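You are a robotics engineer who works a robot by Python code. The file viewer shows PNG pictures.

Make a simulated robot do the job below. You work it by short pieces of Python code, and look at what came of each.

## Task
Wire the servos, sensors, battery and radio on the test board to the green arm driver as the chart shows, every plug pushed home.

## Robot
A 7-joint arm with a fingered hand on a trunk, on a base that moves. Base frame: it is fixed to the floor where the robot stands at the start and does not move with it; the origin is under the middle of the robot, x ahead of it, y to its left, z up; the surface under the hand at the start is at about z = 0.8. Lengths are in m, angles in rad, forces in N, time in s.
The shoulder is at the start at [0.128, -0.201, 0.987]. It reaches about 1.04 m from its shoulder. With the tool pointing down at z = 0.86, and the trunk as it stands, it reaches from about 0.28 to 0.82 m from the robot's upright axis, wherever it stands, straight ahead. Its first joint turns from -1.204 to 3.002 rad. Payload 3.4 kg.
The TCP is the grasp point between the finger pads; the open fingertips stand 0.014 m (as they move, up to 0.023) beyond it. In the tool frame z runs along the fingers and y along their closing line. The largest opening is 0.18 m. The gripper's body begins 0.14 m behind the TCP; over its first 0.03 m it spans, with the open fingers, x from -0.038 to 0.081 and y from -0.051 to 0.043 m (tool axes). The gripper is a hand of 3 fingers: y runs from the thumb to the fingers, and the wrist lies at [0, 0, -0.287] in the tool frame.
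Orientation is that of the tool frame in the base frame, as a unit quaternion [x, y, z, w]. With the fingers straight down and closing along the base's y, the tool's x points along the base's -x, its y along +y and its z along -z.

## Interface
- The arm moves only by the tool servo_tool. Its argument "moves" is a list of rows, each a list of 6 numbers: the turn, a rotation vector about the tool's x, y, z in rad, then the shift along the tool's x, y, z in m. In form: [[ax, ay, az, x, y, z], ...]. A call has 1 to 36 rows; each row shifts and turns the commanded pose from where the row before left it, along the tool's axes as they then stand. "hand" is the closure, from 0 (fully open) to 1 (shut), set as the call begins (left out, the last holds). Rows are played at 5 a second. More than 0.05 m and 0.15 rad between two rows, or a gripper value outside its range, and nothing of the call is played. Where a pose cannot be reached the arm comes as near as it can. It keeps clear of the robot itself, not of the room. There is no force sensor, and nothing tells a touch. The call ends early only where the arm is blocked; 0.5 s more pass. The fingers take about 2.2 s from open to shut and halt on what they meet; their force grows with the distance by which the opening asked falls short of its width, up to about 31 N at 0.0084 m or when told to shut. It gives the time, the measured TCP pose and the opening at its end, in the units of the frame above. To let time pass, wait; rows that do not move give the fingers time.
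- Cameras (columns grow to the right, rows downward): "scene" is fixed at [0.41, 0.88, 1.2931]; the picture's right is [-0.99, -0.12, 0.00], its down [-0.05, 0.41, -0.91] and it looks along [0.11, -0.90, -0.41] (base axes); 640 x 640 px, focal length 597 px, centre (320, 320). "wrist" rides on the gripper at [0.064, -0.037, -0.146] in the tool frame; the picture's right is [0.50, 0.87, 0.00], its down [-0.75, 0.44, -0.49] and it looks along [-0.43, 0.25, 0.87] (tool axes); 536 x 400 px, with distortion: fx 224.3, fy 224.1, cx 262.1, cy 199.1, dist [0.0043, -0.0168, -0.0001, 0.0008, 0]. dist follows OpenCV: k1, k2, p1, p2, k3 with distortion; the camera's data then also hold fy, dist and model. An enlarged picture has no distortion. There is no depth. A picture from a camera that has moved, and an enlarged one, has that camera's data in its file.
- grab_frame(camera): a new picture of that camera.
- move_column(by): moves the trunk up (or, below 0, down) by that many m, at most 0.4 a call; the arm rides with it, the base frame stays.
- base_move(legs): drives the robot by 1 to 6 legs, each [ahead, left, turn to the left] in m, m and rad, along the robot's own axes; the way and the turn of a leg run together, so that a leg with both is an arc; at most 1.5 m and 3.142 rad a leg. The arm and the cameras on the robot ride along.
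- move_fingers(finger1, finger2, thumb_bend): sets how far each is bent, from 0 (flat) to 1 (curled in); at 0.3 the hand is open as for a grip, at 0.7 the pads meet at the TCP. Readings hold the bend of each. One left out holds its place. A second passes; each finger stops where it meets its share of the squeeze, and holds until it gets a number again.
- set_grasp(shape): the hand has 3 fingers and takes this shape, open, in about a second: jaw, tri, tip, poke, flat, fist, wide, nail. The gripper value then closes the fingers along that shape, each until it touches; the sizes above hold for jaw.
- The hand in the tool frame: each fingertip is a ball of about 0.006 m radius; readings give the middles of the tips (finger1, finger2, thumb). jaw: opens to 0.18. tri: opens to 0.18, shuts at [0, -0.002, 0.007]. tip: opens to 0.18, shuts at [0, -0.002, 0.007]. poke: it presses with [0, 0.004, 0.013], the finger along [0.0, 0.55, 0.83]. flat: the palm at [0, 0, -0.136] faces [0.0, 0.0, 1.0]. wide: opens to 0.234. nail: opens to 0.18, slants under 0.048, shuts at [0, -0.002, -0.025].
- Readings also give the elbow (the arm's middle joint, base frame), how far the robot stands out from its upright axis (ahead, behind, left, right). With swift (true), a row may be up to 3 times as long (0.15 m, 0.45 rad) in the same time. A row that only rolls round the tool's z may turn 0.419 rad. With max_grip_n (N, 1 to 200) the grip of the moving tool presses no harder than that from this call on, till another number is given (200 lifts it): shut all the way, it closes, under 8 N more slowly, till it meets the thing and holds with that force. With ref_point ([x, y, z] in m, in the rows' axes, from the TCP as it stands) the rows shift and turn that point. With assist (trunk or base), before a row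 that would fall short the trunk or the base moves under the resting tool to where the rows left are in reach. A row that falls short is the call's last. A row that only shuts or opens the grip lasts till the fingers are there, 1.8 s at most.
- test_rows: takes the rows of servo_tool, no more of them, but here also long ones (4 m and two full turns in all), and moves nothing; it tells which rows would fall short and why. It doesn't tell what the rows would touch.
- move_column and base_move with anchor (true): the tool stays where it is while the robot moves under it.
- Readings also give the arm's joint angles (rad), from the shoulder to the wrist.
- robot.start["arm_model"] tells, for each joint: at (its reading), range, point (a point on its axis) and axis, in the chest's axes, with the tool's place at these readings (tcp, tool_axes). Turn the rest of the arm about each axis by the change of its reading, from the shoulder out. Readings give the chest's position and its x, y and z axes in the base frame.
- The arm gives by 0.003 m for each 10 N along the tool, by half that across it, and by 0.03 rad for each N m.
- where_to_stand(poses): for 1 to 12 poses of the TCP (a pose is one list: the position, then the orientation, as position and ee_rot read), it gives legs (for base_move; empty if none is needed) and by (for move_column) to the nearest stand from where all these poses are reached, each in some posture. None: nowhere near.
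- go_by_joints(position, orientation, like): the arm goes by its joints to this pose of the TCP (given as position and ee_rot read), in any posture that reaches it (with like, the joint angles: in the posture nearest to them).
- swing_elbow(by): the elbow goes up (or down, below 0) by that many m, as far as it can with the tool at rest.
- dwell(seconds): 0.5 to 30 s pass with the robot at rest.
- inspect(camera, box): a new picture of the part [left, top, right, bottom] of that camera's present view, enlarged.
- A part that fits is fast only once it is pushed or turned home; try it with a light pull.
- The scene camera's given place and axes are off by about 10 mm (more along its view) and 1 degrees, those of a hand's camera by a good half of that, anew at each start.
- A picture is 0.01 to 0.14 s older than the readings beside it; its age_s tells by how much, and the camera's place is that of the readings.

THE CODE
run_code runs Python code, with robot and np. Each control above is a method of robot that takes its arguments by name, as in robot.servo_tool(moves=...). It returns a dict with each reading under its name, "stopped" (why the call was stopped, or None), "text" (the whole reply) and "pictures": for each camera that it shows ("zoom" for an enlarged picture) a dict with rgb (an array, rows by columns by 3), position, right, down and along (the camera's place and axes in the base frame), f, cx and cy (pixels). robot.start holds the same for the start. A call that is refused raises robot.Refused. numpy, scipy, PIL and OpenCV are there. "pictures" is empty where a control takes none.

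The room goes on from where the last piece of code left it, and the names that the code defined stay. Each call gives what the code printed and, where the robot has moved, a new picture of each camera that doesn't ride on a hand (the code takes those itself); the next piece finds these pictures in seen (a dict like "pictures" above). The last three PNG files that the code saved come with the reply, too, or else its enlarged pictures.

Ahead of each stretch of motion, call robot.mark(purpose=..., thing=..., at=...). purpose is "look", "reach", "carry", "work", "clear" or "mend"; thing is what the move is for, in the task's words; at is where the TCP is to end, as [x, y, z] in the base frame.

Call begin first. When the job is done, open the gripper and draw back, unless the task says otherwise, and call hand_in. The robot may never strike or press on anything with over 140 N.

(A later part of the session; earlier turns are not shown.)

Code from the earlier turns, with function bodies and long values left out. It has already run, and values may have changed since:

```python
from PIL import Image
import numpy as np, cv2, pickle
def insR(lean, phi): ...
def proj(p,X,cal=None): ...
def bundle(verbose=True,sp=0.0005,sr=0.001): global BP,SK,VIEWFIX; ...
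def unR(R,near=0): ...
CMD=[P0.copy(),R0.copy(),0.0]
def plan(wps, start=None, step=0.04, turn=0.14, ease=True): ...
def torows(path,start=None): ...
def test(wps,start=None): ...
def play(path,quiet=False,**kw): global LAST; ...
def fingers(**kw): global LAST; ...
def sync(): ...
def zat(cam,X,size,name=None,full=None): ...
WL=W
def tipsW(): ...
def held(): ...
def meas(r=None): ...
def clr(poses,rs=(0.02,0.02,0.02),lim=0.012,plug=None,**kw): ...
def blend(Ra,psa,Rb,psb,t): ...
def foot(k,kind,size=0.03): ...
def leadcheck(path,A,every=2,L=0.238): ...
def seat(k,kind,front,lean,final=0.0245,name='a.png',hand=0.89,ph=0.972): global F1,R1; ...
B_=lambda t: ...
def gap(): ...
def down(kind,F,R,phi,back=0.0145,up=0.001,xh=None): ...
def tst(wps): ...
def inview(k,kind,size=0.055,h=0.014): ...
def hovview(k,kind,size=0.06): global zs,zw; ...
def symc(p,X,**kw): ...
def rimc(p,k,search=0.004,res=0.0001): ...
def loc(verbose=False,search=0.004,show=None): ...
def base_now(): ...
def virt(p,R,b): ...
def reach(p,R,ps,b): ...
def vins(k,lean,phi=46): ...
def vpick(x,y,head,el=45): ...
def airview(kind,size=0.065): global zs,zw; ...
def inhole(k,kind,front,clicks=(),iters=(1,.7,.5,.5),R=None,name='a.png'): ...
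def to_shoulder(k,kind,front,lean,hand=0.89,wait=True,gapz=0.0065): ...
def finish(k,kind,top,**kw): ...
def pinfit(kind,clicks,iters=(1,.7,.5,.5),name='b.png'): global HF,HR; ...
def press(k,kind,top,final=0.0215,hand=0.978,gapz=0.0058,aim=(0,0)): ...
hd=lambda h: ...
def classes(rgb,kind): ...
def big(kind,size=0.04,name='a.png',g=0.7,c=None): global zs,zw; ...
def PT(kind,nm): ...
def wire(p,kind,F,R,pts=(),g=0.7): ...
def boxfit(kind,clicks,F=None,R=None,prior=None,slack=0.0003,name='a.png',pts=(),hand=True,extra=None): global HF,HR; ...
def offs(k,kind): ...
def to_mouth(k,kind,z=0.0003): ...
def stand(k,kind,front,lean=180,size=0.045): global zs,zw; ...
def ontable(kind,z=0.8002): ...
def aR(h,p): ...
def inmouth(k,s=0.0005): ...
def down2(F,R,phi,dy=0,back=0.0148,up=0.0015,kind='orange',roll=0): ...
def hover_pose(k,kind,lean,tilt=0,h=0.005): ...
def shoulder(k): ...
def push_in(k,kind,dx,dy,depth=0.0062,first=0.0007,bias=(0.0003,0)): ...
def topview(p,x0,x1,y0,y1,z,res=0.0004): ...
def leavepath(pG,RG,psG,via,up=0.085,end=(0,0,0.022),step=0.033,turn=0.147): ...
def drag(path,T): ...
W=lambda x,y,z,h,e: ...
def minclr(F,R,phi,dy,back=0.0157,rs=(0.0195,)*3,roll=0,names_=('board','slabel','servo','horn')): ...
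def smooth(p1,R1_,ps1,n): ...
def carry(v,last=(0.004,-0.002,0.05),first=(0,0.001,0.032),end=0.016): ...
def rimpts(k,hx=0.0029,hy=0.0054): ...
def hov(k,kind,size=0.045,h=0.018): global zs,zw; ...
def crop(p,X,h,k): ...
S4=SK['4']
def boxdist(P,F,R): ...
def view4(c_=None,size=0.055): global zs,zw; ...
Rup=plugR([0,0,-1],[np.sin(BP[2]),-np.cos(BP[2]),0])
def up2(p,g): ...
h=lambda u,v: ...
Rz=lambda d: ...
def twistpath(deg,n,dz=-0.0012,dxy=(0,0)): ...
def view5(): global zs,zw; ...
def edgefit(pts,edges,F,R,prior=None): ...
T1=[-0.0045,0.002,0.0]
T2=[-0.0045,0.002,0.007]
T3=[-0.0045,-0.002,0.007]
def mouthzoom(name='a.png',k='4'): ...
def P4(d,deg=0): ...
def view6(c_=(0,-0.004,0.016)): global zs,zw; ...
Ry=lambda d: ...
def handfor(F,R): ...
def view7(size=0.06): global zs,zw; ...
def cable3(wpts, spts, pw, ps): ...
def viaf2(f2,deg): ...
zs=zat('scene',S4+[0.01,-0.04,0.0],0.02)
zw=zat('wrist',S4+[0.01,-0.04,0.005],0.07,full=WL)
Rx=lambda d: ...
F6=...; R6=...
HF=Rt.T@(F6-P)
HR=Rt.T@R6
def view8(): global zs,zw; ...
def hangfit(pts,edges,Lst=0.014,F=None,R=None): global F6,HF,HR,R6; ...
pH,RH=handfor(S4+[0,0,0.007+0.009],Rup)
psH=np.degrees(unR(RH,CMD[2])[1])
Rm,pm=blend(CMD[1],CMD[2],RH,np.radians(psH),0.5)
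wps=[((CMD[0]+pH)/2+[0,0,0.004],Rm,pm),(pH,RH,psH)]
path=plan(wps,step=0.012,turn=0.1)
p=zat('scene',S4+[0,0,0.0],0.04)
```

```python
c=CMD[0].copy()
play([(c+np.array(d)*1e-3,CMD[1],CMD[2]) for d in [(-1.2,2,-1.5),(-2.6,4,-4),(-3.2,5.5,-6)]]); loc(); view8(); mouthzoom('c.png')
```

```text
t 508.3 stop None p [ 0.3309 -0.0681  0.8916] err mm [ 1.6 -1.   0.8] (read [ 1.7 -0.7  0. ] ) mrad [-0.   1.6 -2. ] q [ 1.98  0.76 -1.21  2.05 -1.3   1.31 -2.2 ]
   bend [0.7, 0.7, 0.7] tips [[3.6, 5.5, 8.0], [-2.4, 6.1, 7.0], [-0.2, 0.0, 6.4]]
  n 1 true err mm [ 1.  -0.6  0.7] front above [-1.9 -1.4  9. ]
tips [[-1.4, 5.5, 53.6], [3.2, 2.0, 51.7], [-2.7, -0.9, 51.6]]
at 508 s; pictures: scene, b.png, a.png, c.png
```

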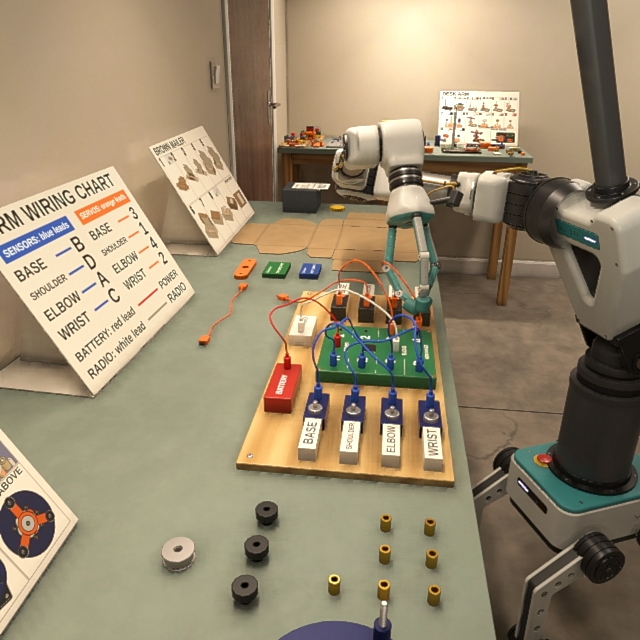

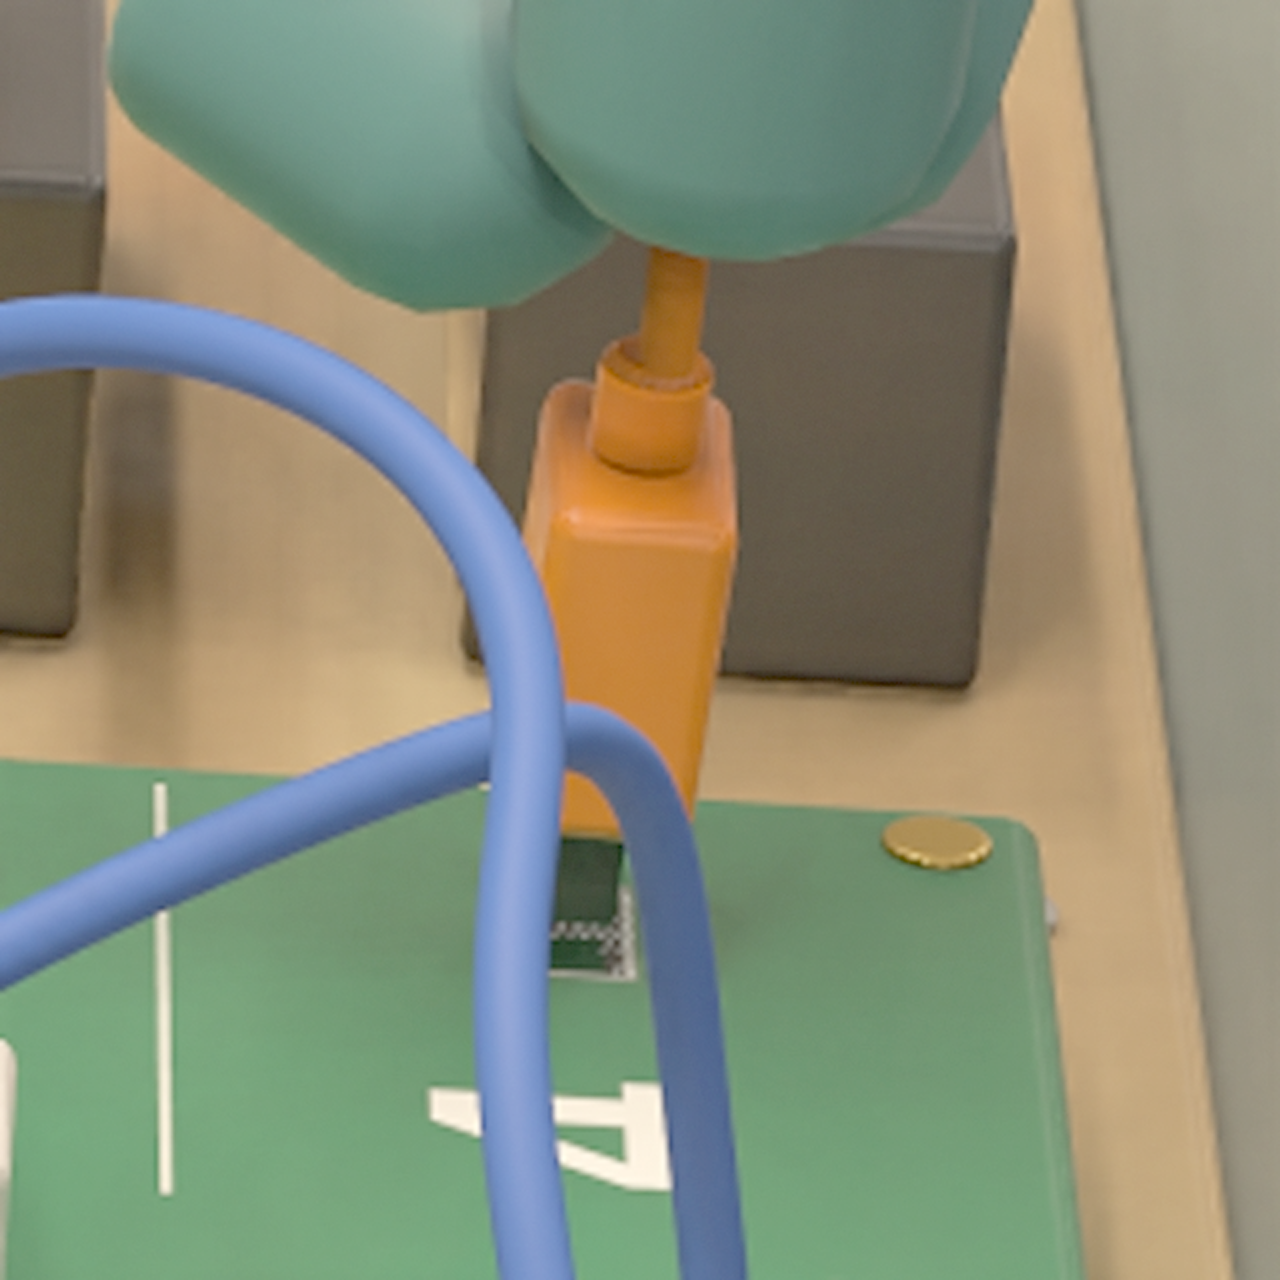

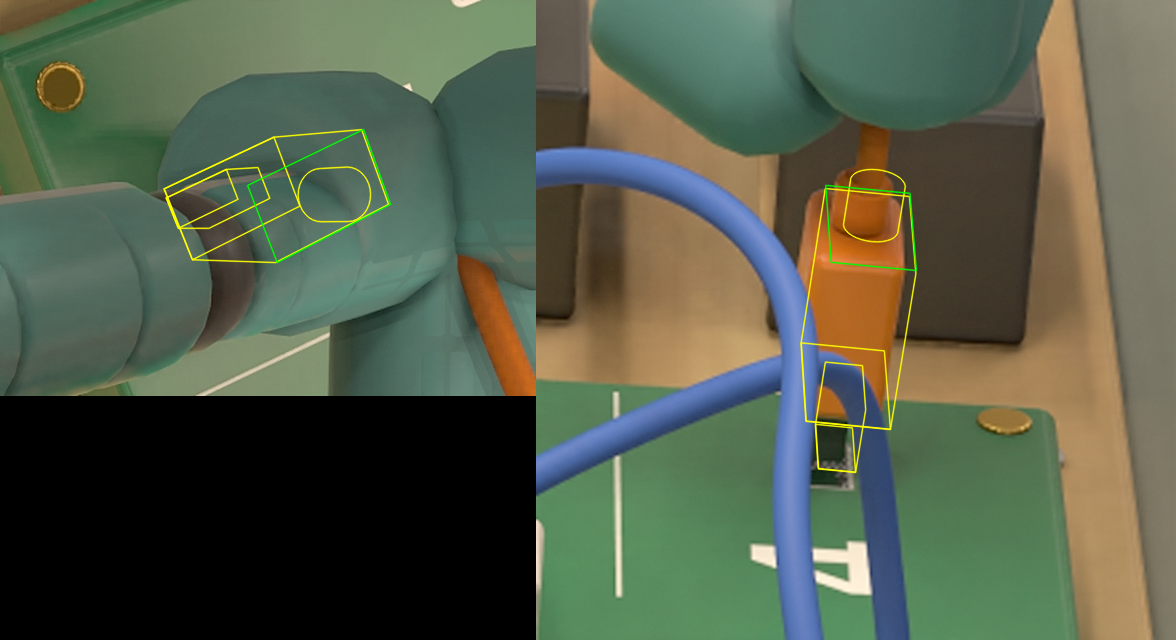

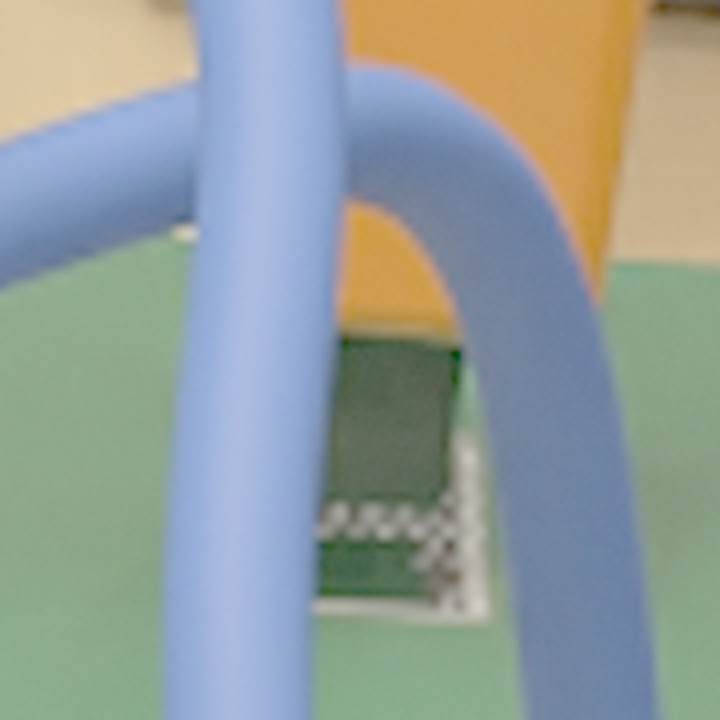

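```python
c=CMD[0].copy()
play([(c+np.array(d)*1e-3,CMD[1],CMD[2]) for d in [(0.1,0.5,-1.5),(0.1,0.8,-3)]]); loc(); view8(); mouthzoom('c.png')
```

```text
t 509.0 stop None p [ 0.3302 -0.0672  0.888 ] err mm [ 0.9 -0.9  0.2] (read [ 1.8 -1.8  1.3] ) mrad [ 1.6  3.5 -2.2] q [ 1.98  0.76 -1.21  2.05 -1.3   1.31 -2.2 ]
   bend [0.7, 0.7, 0.7] tips [[3.6, 5.5, 8.0], [-2.4, 6.1, 7.0], [-0.2, 0.0, 6.4]]
  n 1 true err mm [ 0.5 -0.6  0.1] front above [-2.3 -0.5  5.5]
tips [[-1.8, 6.4, 50.1], [2.8, 2.8, 48.2], [-3.1, -0.1, 48.1]]
at 509 s; pictures: scene, b.png, a.png, c.png
```

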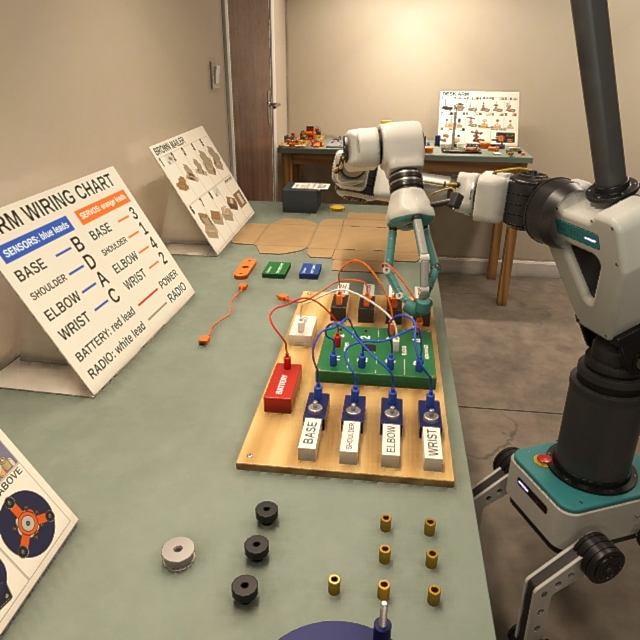

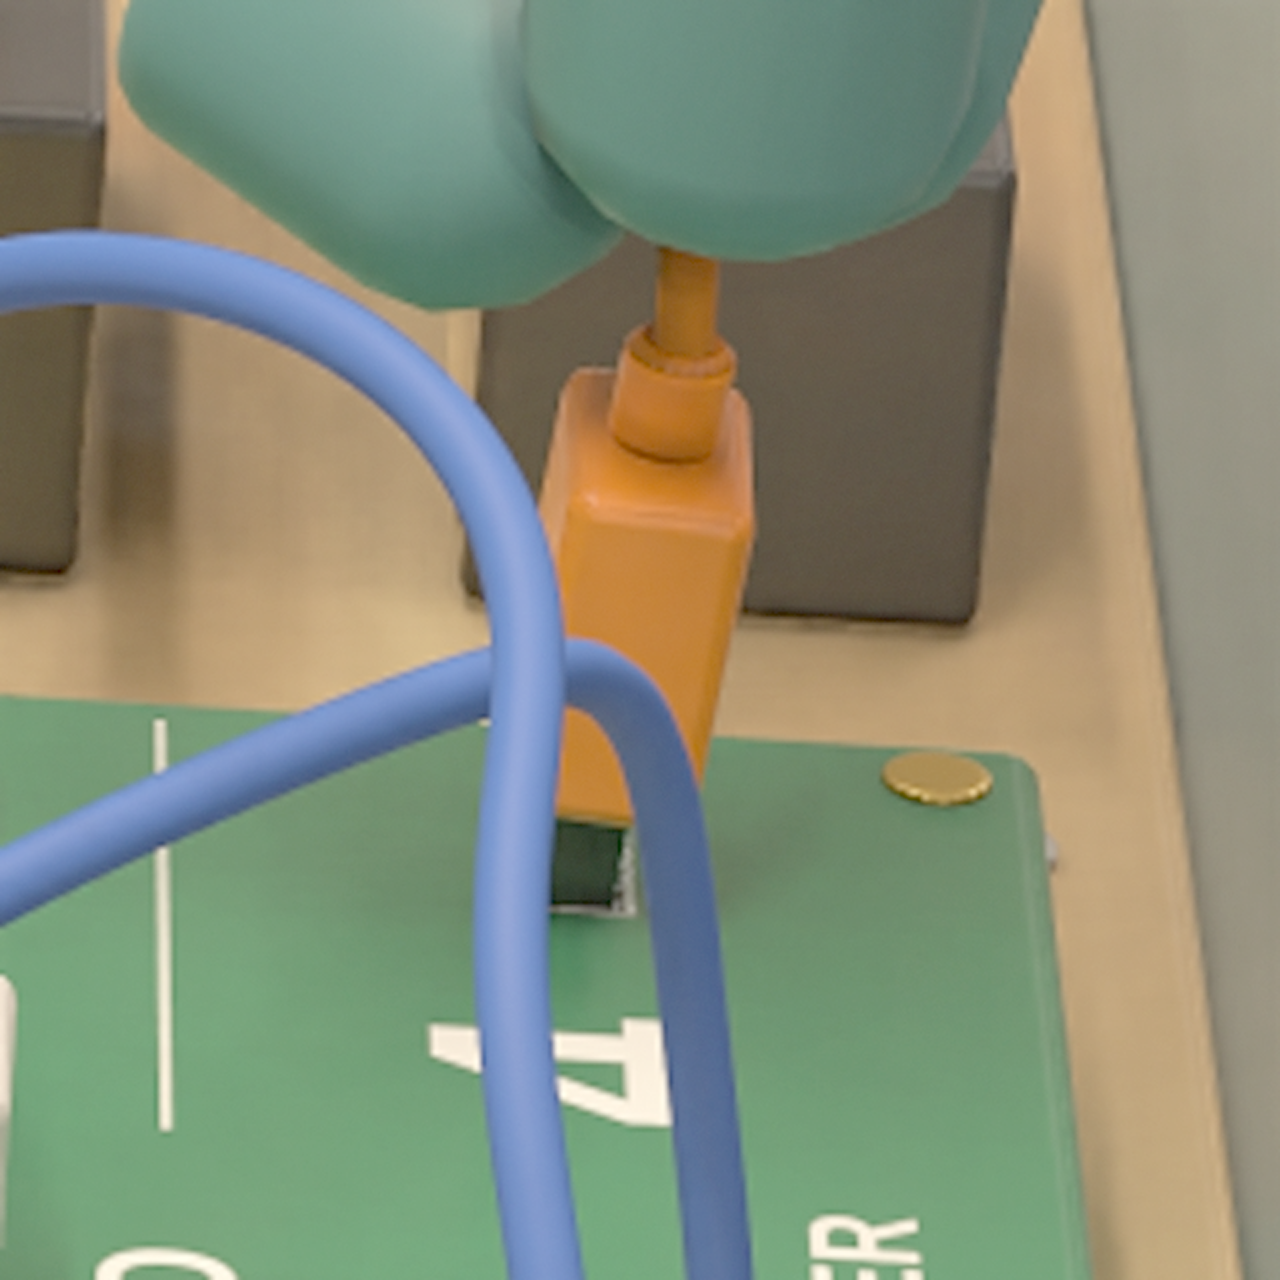

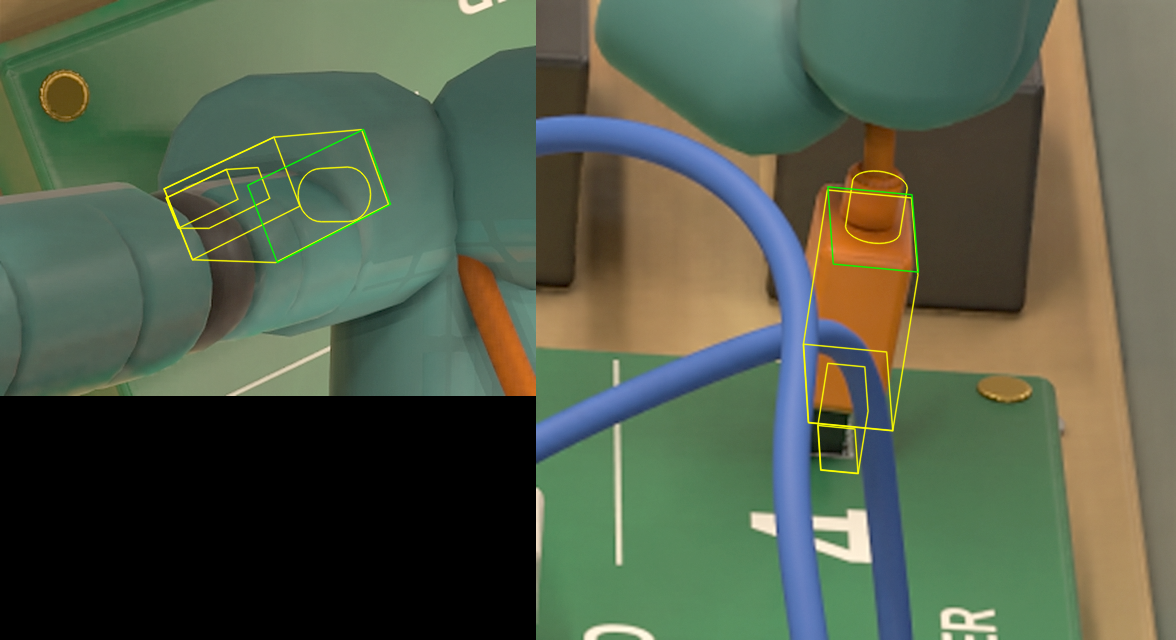

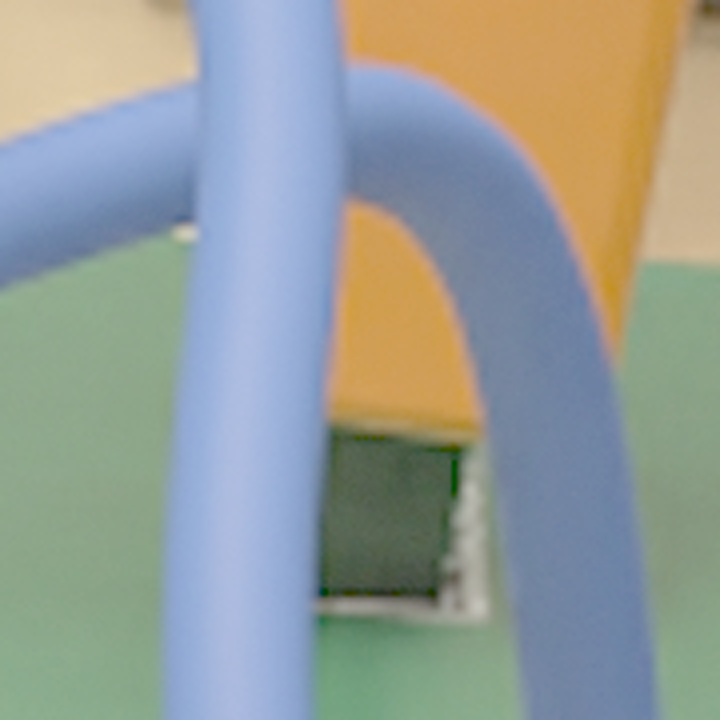

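```python
c=CMD[0].copy()
play([(c+np.array(d)*1e-3,CMD[1],CMD[2]) for d in [(0.1,-0.3,1.6),(0.2,-1.0,1.6),(0.2,-1.0,0),(0.2,-1.0,-1.3)]]); loc(); view8(); mouthzoom('c.png')
```

```text
t 510.1 stop None p [ 0.3314 -0.0681  0.887 ] err mm [ 1.8 -0.9  0.5] (read [1.6 0.1 1.3] ) mrad [ 1.5  1.6 -3.2] q [ 1.97  0.76 -1.21  2.05 -1.3   1.31 -2.2 ]
   bend [0.7, 0.7, 0.7] tips [[3.6, 5.5, 8.0], [-2.4, 6.1, 7.0], [-0.2, 0.0, 6.4]]
  n 1 true err mm [ 0.9 -0.1  0.3] front above [-1.6 -1.   4.4]
tips [[-1.1, 5.9, 49.0], [3.5, 2.3, 47.1], [-2.4, -0.6, 47.0]]
at 510 s; pictures: scene, b.png, a.png, c.png
```

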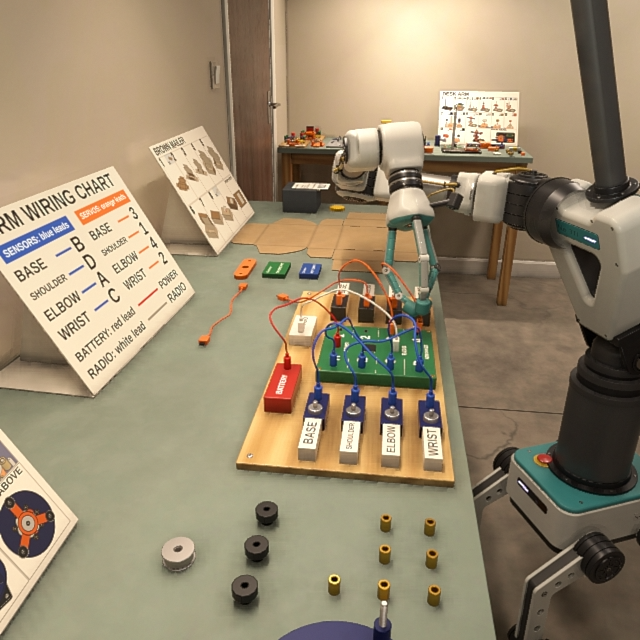

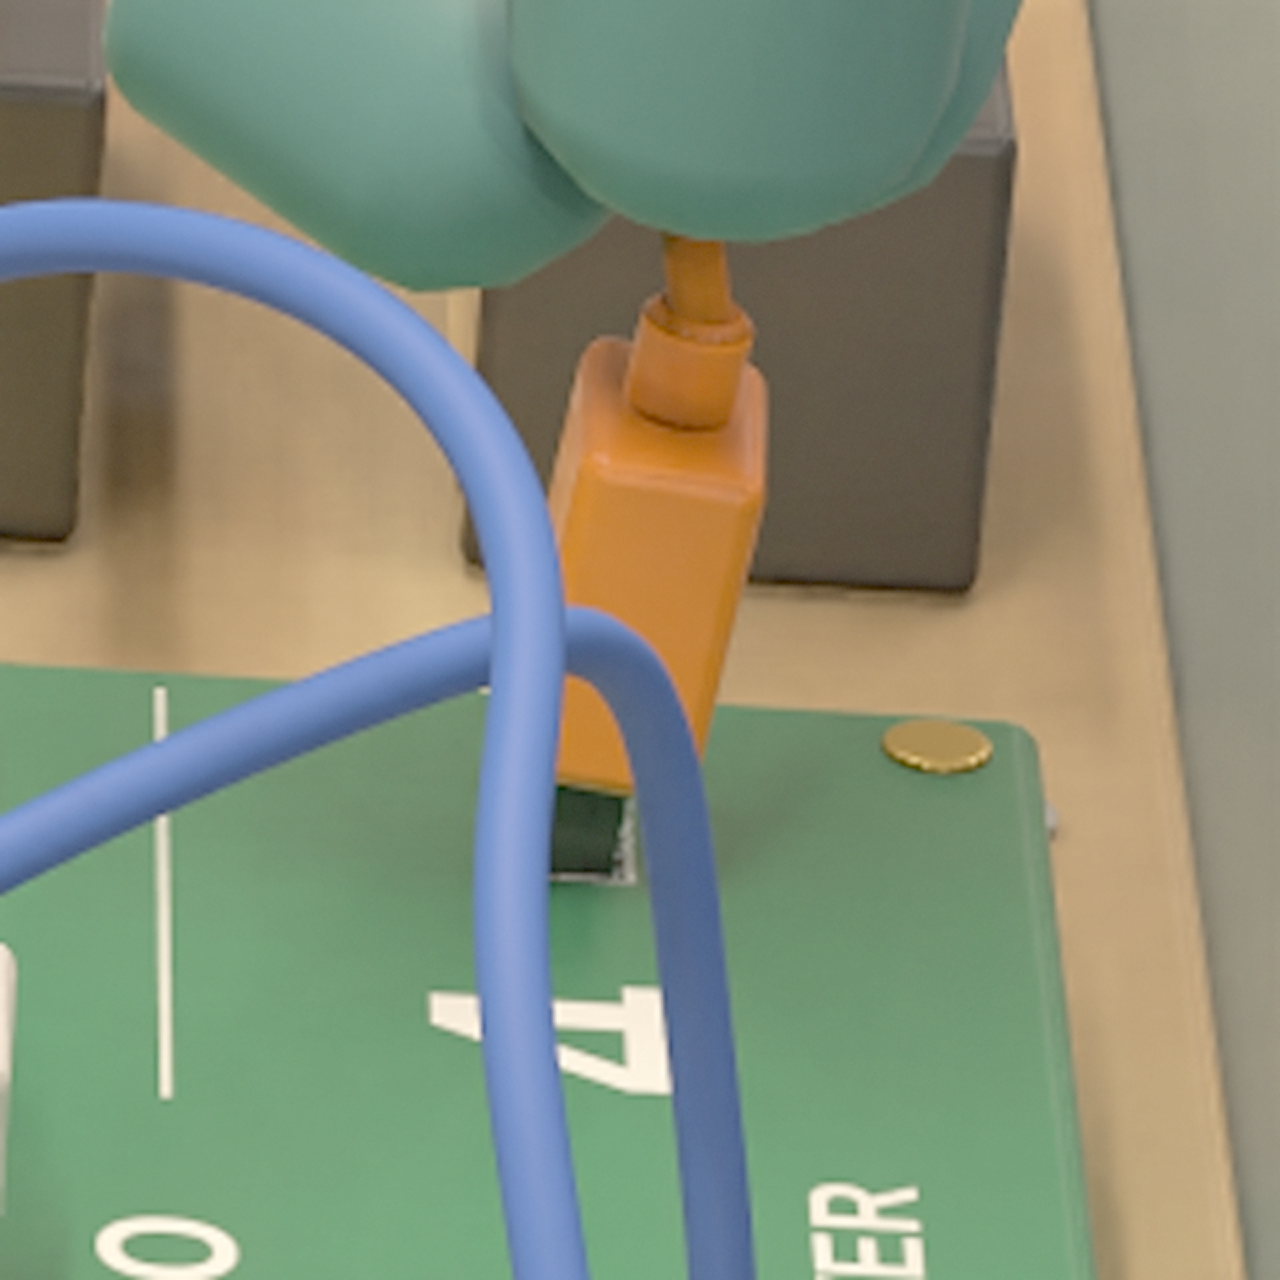

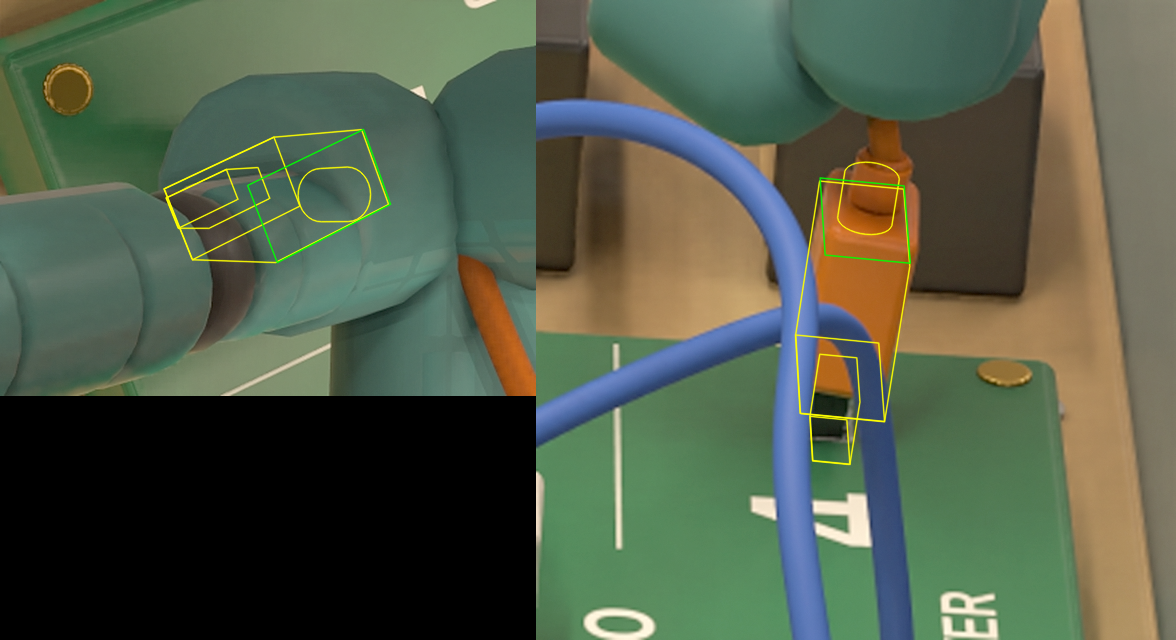

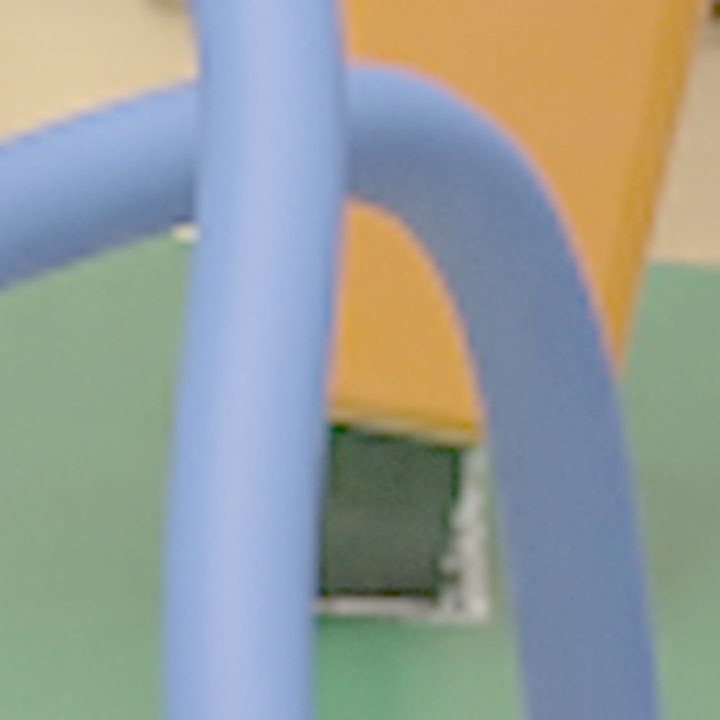

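```python
pts=[('s','rb1',h(588,470)),('s','rt1',h(761,495)),('s','rb2',h(598,339)),('s','rt2',h(764,370)),('s','B',h(699,316))]
edges=[('s','ft1','fb1',h(560,784)),('s','ft1','fb1',h(628,794)),('s','ft1','rt1',h(703,750)),('s','fb2','rb2',h(551,500)),('s',T1,T2,h(623,805)),('s',T1,T2,h(612,868))]
for yy in (-0.001,0,0.001):
    F6,R6=edgefit(pts,edges,S4+[-0.001,0,0.007],Rx(-7)@Ry(-7)@Rup,prior=lambda F,R:[((F+0.007*R[:,2]-S4)[1]-yy)/0.0001])
    print('front',np.round((F6-S4)*1e3,1),'top leans',np.round(-np.degrees(np.arcsin(R6[:2,2])),1),'twist',round(np.degrees(np.arctan2(-R6[1,0],-R6[0,0]))-90-np.degrees(BP[2]),1))
    for L in (0.0073,): print('  corners',np.round([(F6+R6@np.array([sx*0.0045,sy*0.002,L])-S4)*1e3 for sx in(-1,1) for sy in(1,-1)],1).tolist(), 'near corner px',np.round(proj(zs,F6+R6@np.array([-0.0045,0.002,L]))*2))
print(np.round(proj(zs,np.array(rimpts('4',0.0032,0.0057)))*2), np.round(proj(zs,np.array(rimpts('4',0.0026,0.0051)))*2))
```

```text
res [ 0.7 -0.2 -0.3  0.   0.1 -0.2 -0.7 -0.3  0.1  0.2  0.1  0.3  0.6 -0.4  0.3  0.   0. ]
front [-0.9 -0.6  6. ] top leans [-7.9  2.9] twist -1.0
  corners [[-1.7, 3.5, -1.7], [2.3, 3.4, -1.2], [-2.1, -5.4, -1.3], [1.9, -5.6, -0.8]] near corner px [605. 895.]
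res [ 0.7 -0.2 -0.3  0.   0.1 -0.2 -0.6 -0.3  0.1  0.2  0.1  0.3  0.6 -0.4  0.3  0.   0. ]
front [-0.8  0.4  6.4] top leans [-7.9  2.9] twist -1.0
  corners [[-1.6, 4.5, -1.3], [2.3, 4.4, -0.7], [-2.0, -4.4, -0.9], [2.0, -4.6, -0.3]] near corner px [605. 896.]
res [ 0.7 -0.2 -0.3  0.   0.1 -0.2 -0.6 -0.3  0.1  0.2  0.2  0.3  0.6 -0.4  0.3  0.   0. ]
front [-0.7  1.4  6.9] top leans [-7.9  2.9] twist -1.1
  corners [[-1.5, 5.5, -0.8], [2.4, 5.4, -0.3], [-1.9, -3.4, -0.4], [2.1, -3.6, 0.1]] near corner px [605. 896.]
[[636. 886.]
 [515. 879.]
 [511. 787.]
 [630. 794.]] [[624. 880.]
 [526. 874.]
 [522. 792.]
 [619. 798.]]
at 510 s; pictures: a.png
```

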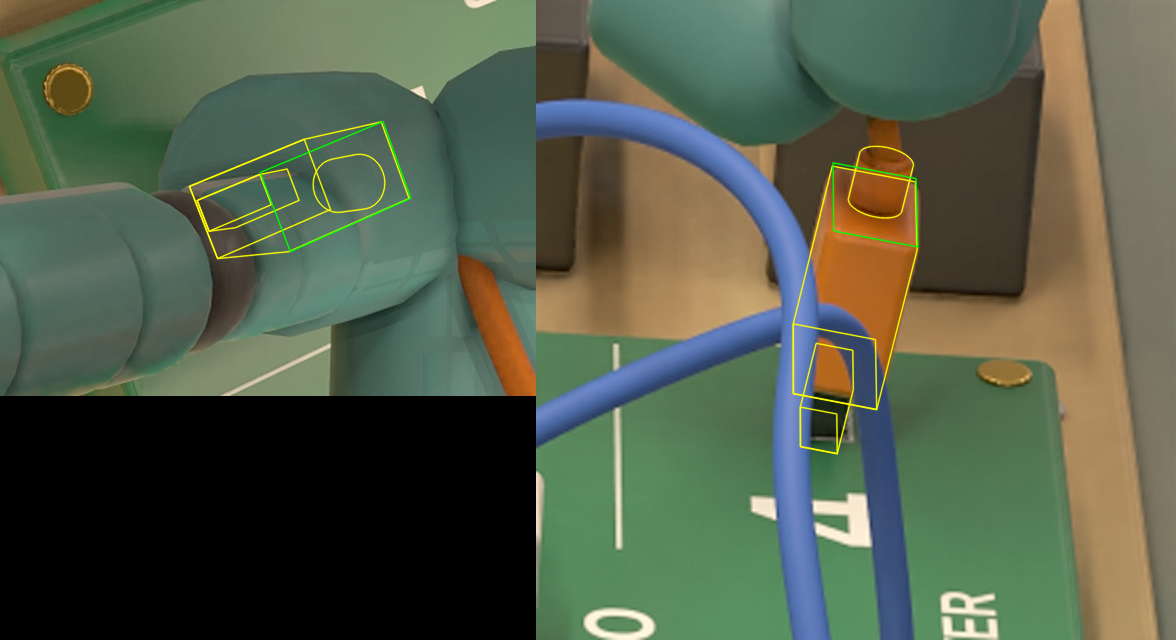

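```python
fingers(finger1=0.696,finger2=0.696,thumb_bend=0.686); loc()
def view9():
    global zw,zs
    c_=S4+[0,0,0.017]; zs=zat('scene',c_,0.02); zw=zat('wrist',c_,0.05,full=WL)
    Image.fromarray(up2(zs,0.5)).save('a.png'); Image.fromarray(up2(zw,0.5)).save('b.png'); mouthzoom('c.png'); print('tips',np.round((tipsW()-S4)*1e3,1).tolist())
view9()
```

```text
t 511.1 stop None p [ 0.3315 -0.0681  0.8866] err mm [ 1.9 -0.9  0.2] (read [1.7 0.  0.8] ) mrad [ 0.9  1.7 -3.5] q [ 1.97  0.76 -1.21  2.05 -1.31  1.31 -2.2 ]
   bend [0.69, 0.69, 0.68] tips [[8.2, 5.7, 7.7], [-6.3, 5.0, 6.8], [0.3, -10.9, 6.7]]
no landmarks
  n 0 true err mm [ 1.9 -0.9  0.2] front above [-0.5 -1.9  4.2]
tips [[-2.9, 7.6, 51.4], [6.3, -1.5, 44.9], [-9.7, -7.7, 43.9]]
at 511 s; pictures: scene, a.png, b.png, c.png
```

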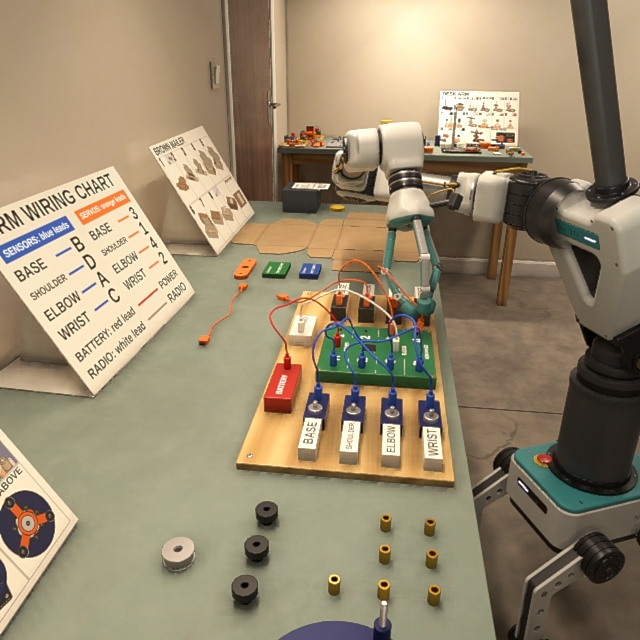

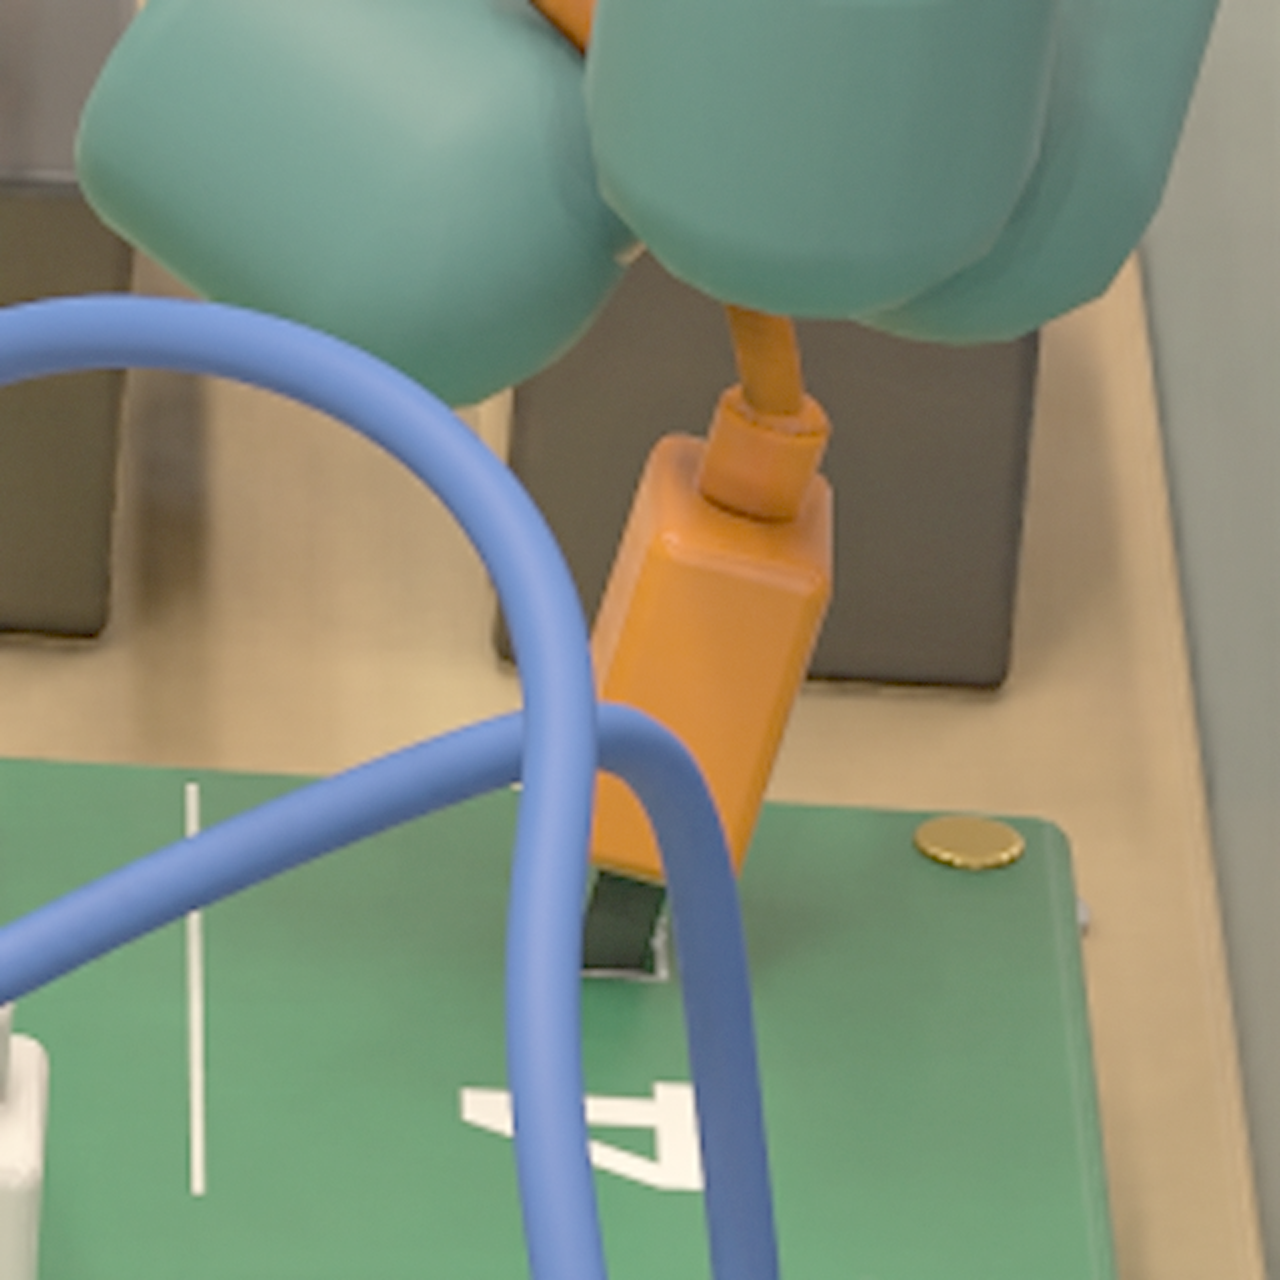

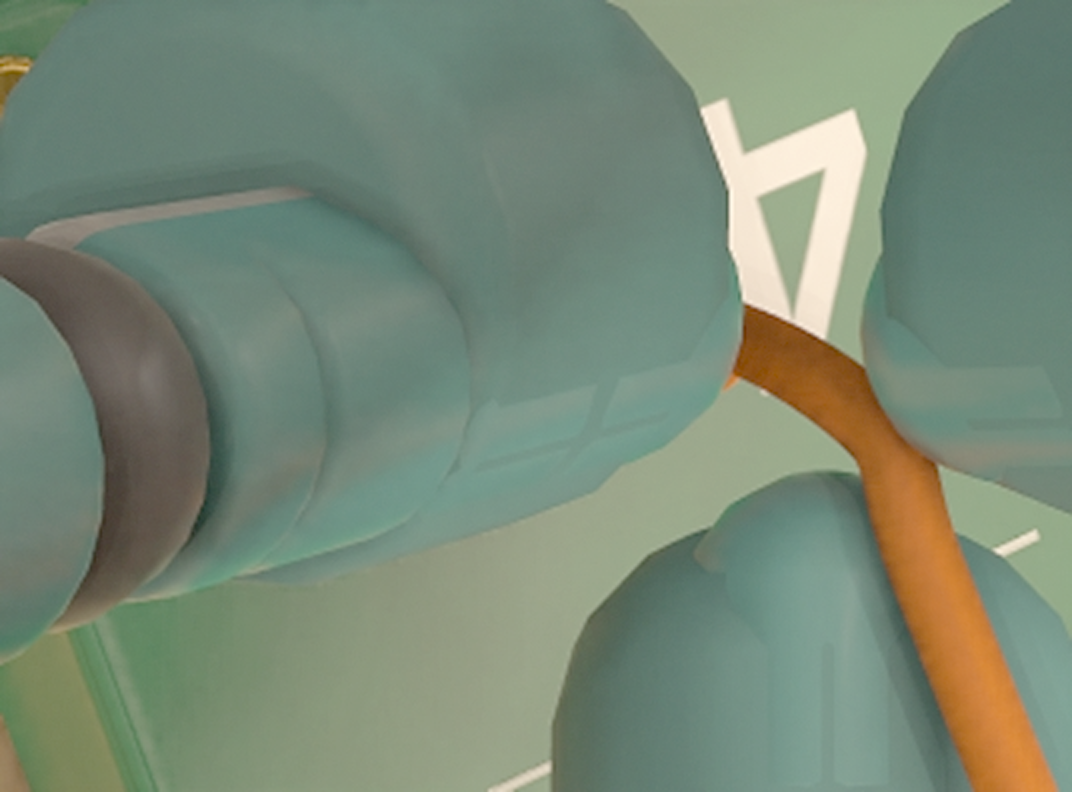

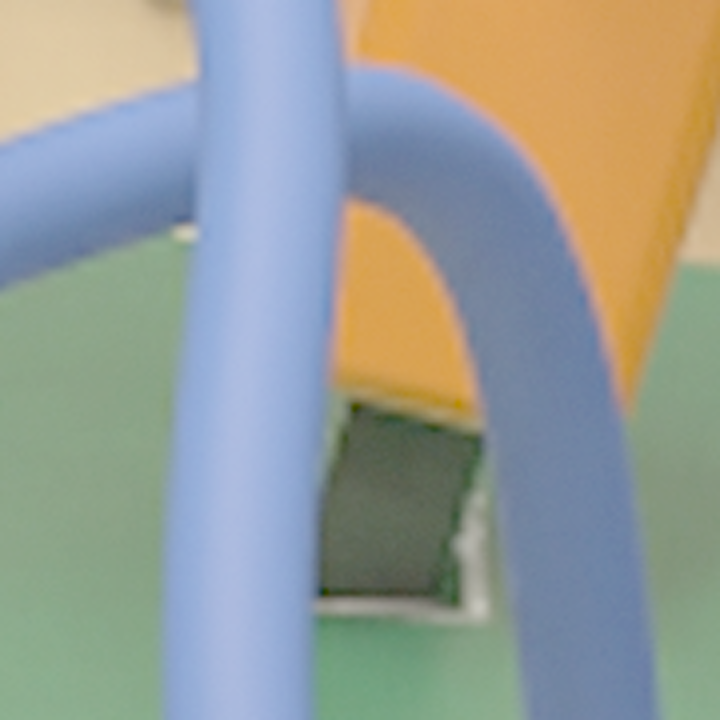

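```python
sync(); Sv=np.array([0.00095,0.00275,0.0072]); print((meas()[0]+meas()[1]@Sv-S4)*1e3)
Rv=insR(192,0); R0_=CMD[1].copy(); ps0=CMD[2]; print(np.degrees(unR(Rv,ps0)[1]))
s0=(CMD[0]+R0_@Sv-S4)*1e3; path=[]
for t,S in [(0.08,s0+[1.2,0.2,-0.3]),(0.22,(3.6,2.3,46.5)),(0.38,(5.2,2.2,45.3)),(0.54,(6.0,2.0,44.0)),(0.70,(6.0,1.8,42.7)),(0.86,(5.6,1.5,41.4)),(1.0,(5.2,1.3,40.2))]:
    R,ps=blend(R0_,ps0,Rv,np.radians(282),t); path.append((S4+np.array(S)*1e-3-R@Sv,R,np.radians(ps)))
print(np.round(np.linalg.norm(np.array(torows(path))[:,:3],axis=1),2),clr(path,rs=(0.01,)*3,lim=0.015))
robot.mark(purpose='mend',thing='shoulder of the orange plug in socket 4',at=list(path[-1][0]))
play(path); loc(); view9()
```

```text
[-0.217   1.4001 47.4702]
282.0
[0.07 0.11 0.13 0.13 0.13 0.13 0.11] {'lead o1': (12.8, 'f1.1', 1)}
t 513.1 stop None p [ 0.3348 -0.0641  0.8821] err mm [ 0.1 -0.5  0.3] (read [ 0.5 -0.9 -0.6] ) mrad [-4.7 -6.5  5.6] q [ 2.29  0.35 -1.49  1.73 -1.23  1.71 -1.55]
   bend [0.69, 0.69, 0.68] tips [[7.3, 5.1, 7.9], [-6.3, 5.0, 6.8], [0.3, -10.9, 6.7]]
  n 3 true err mm [-1.3  1.1 -1.1] front above [ -4.7 -23.    5.1]
tips [[4.9, 9.1, 38.4], [7.7, -4.2, 39.6], [-9.2, -1.2, 39.6]]
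at 513 s; pictures: scene, a.png, b.png, c.png
```

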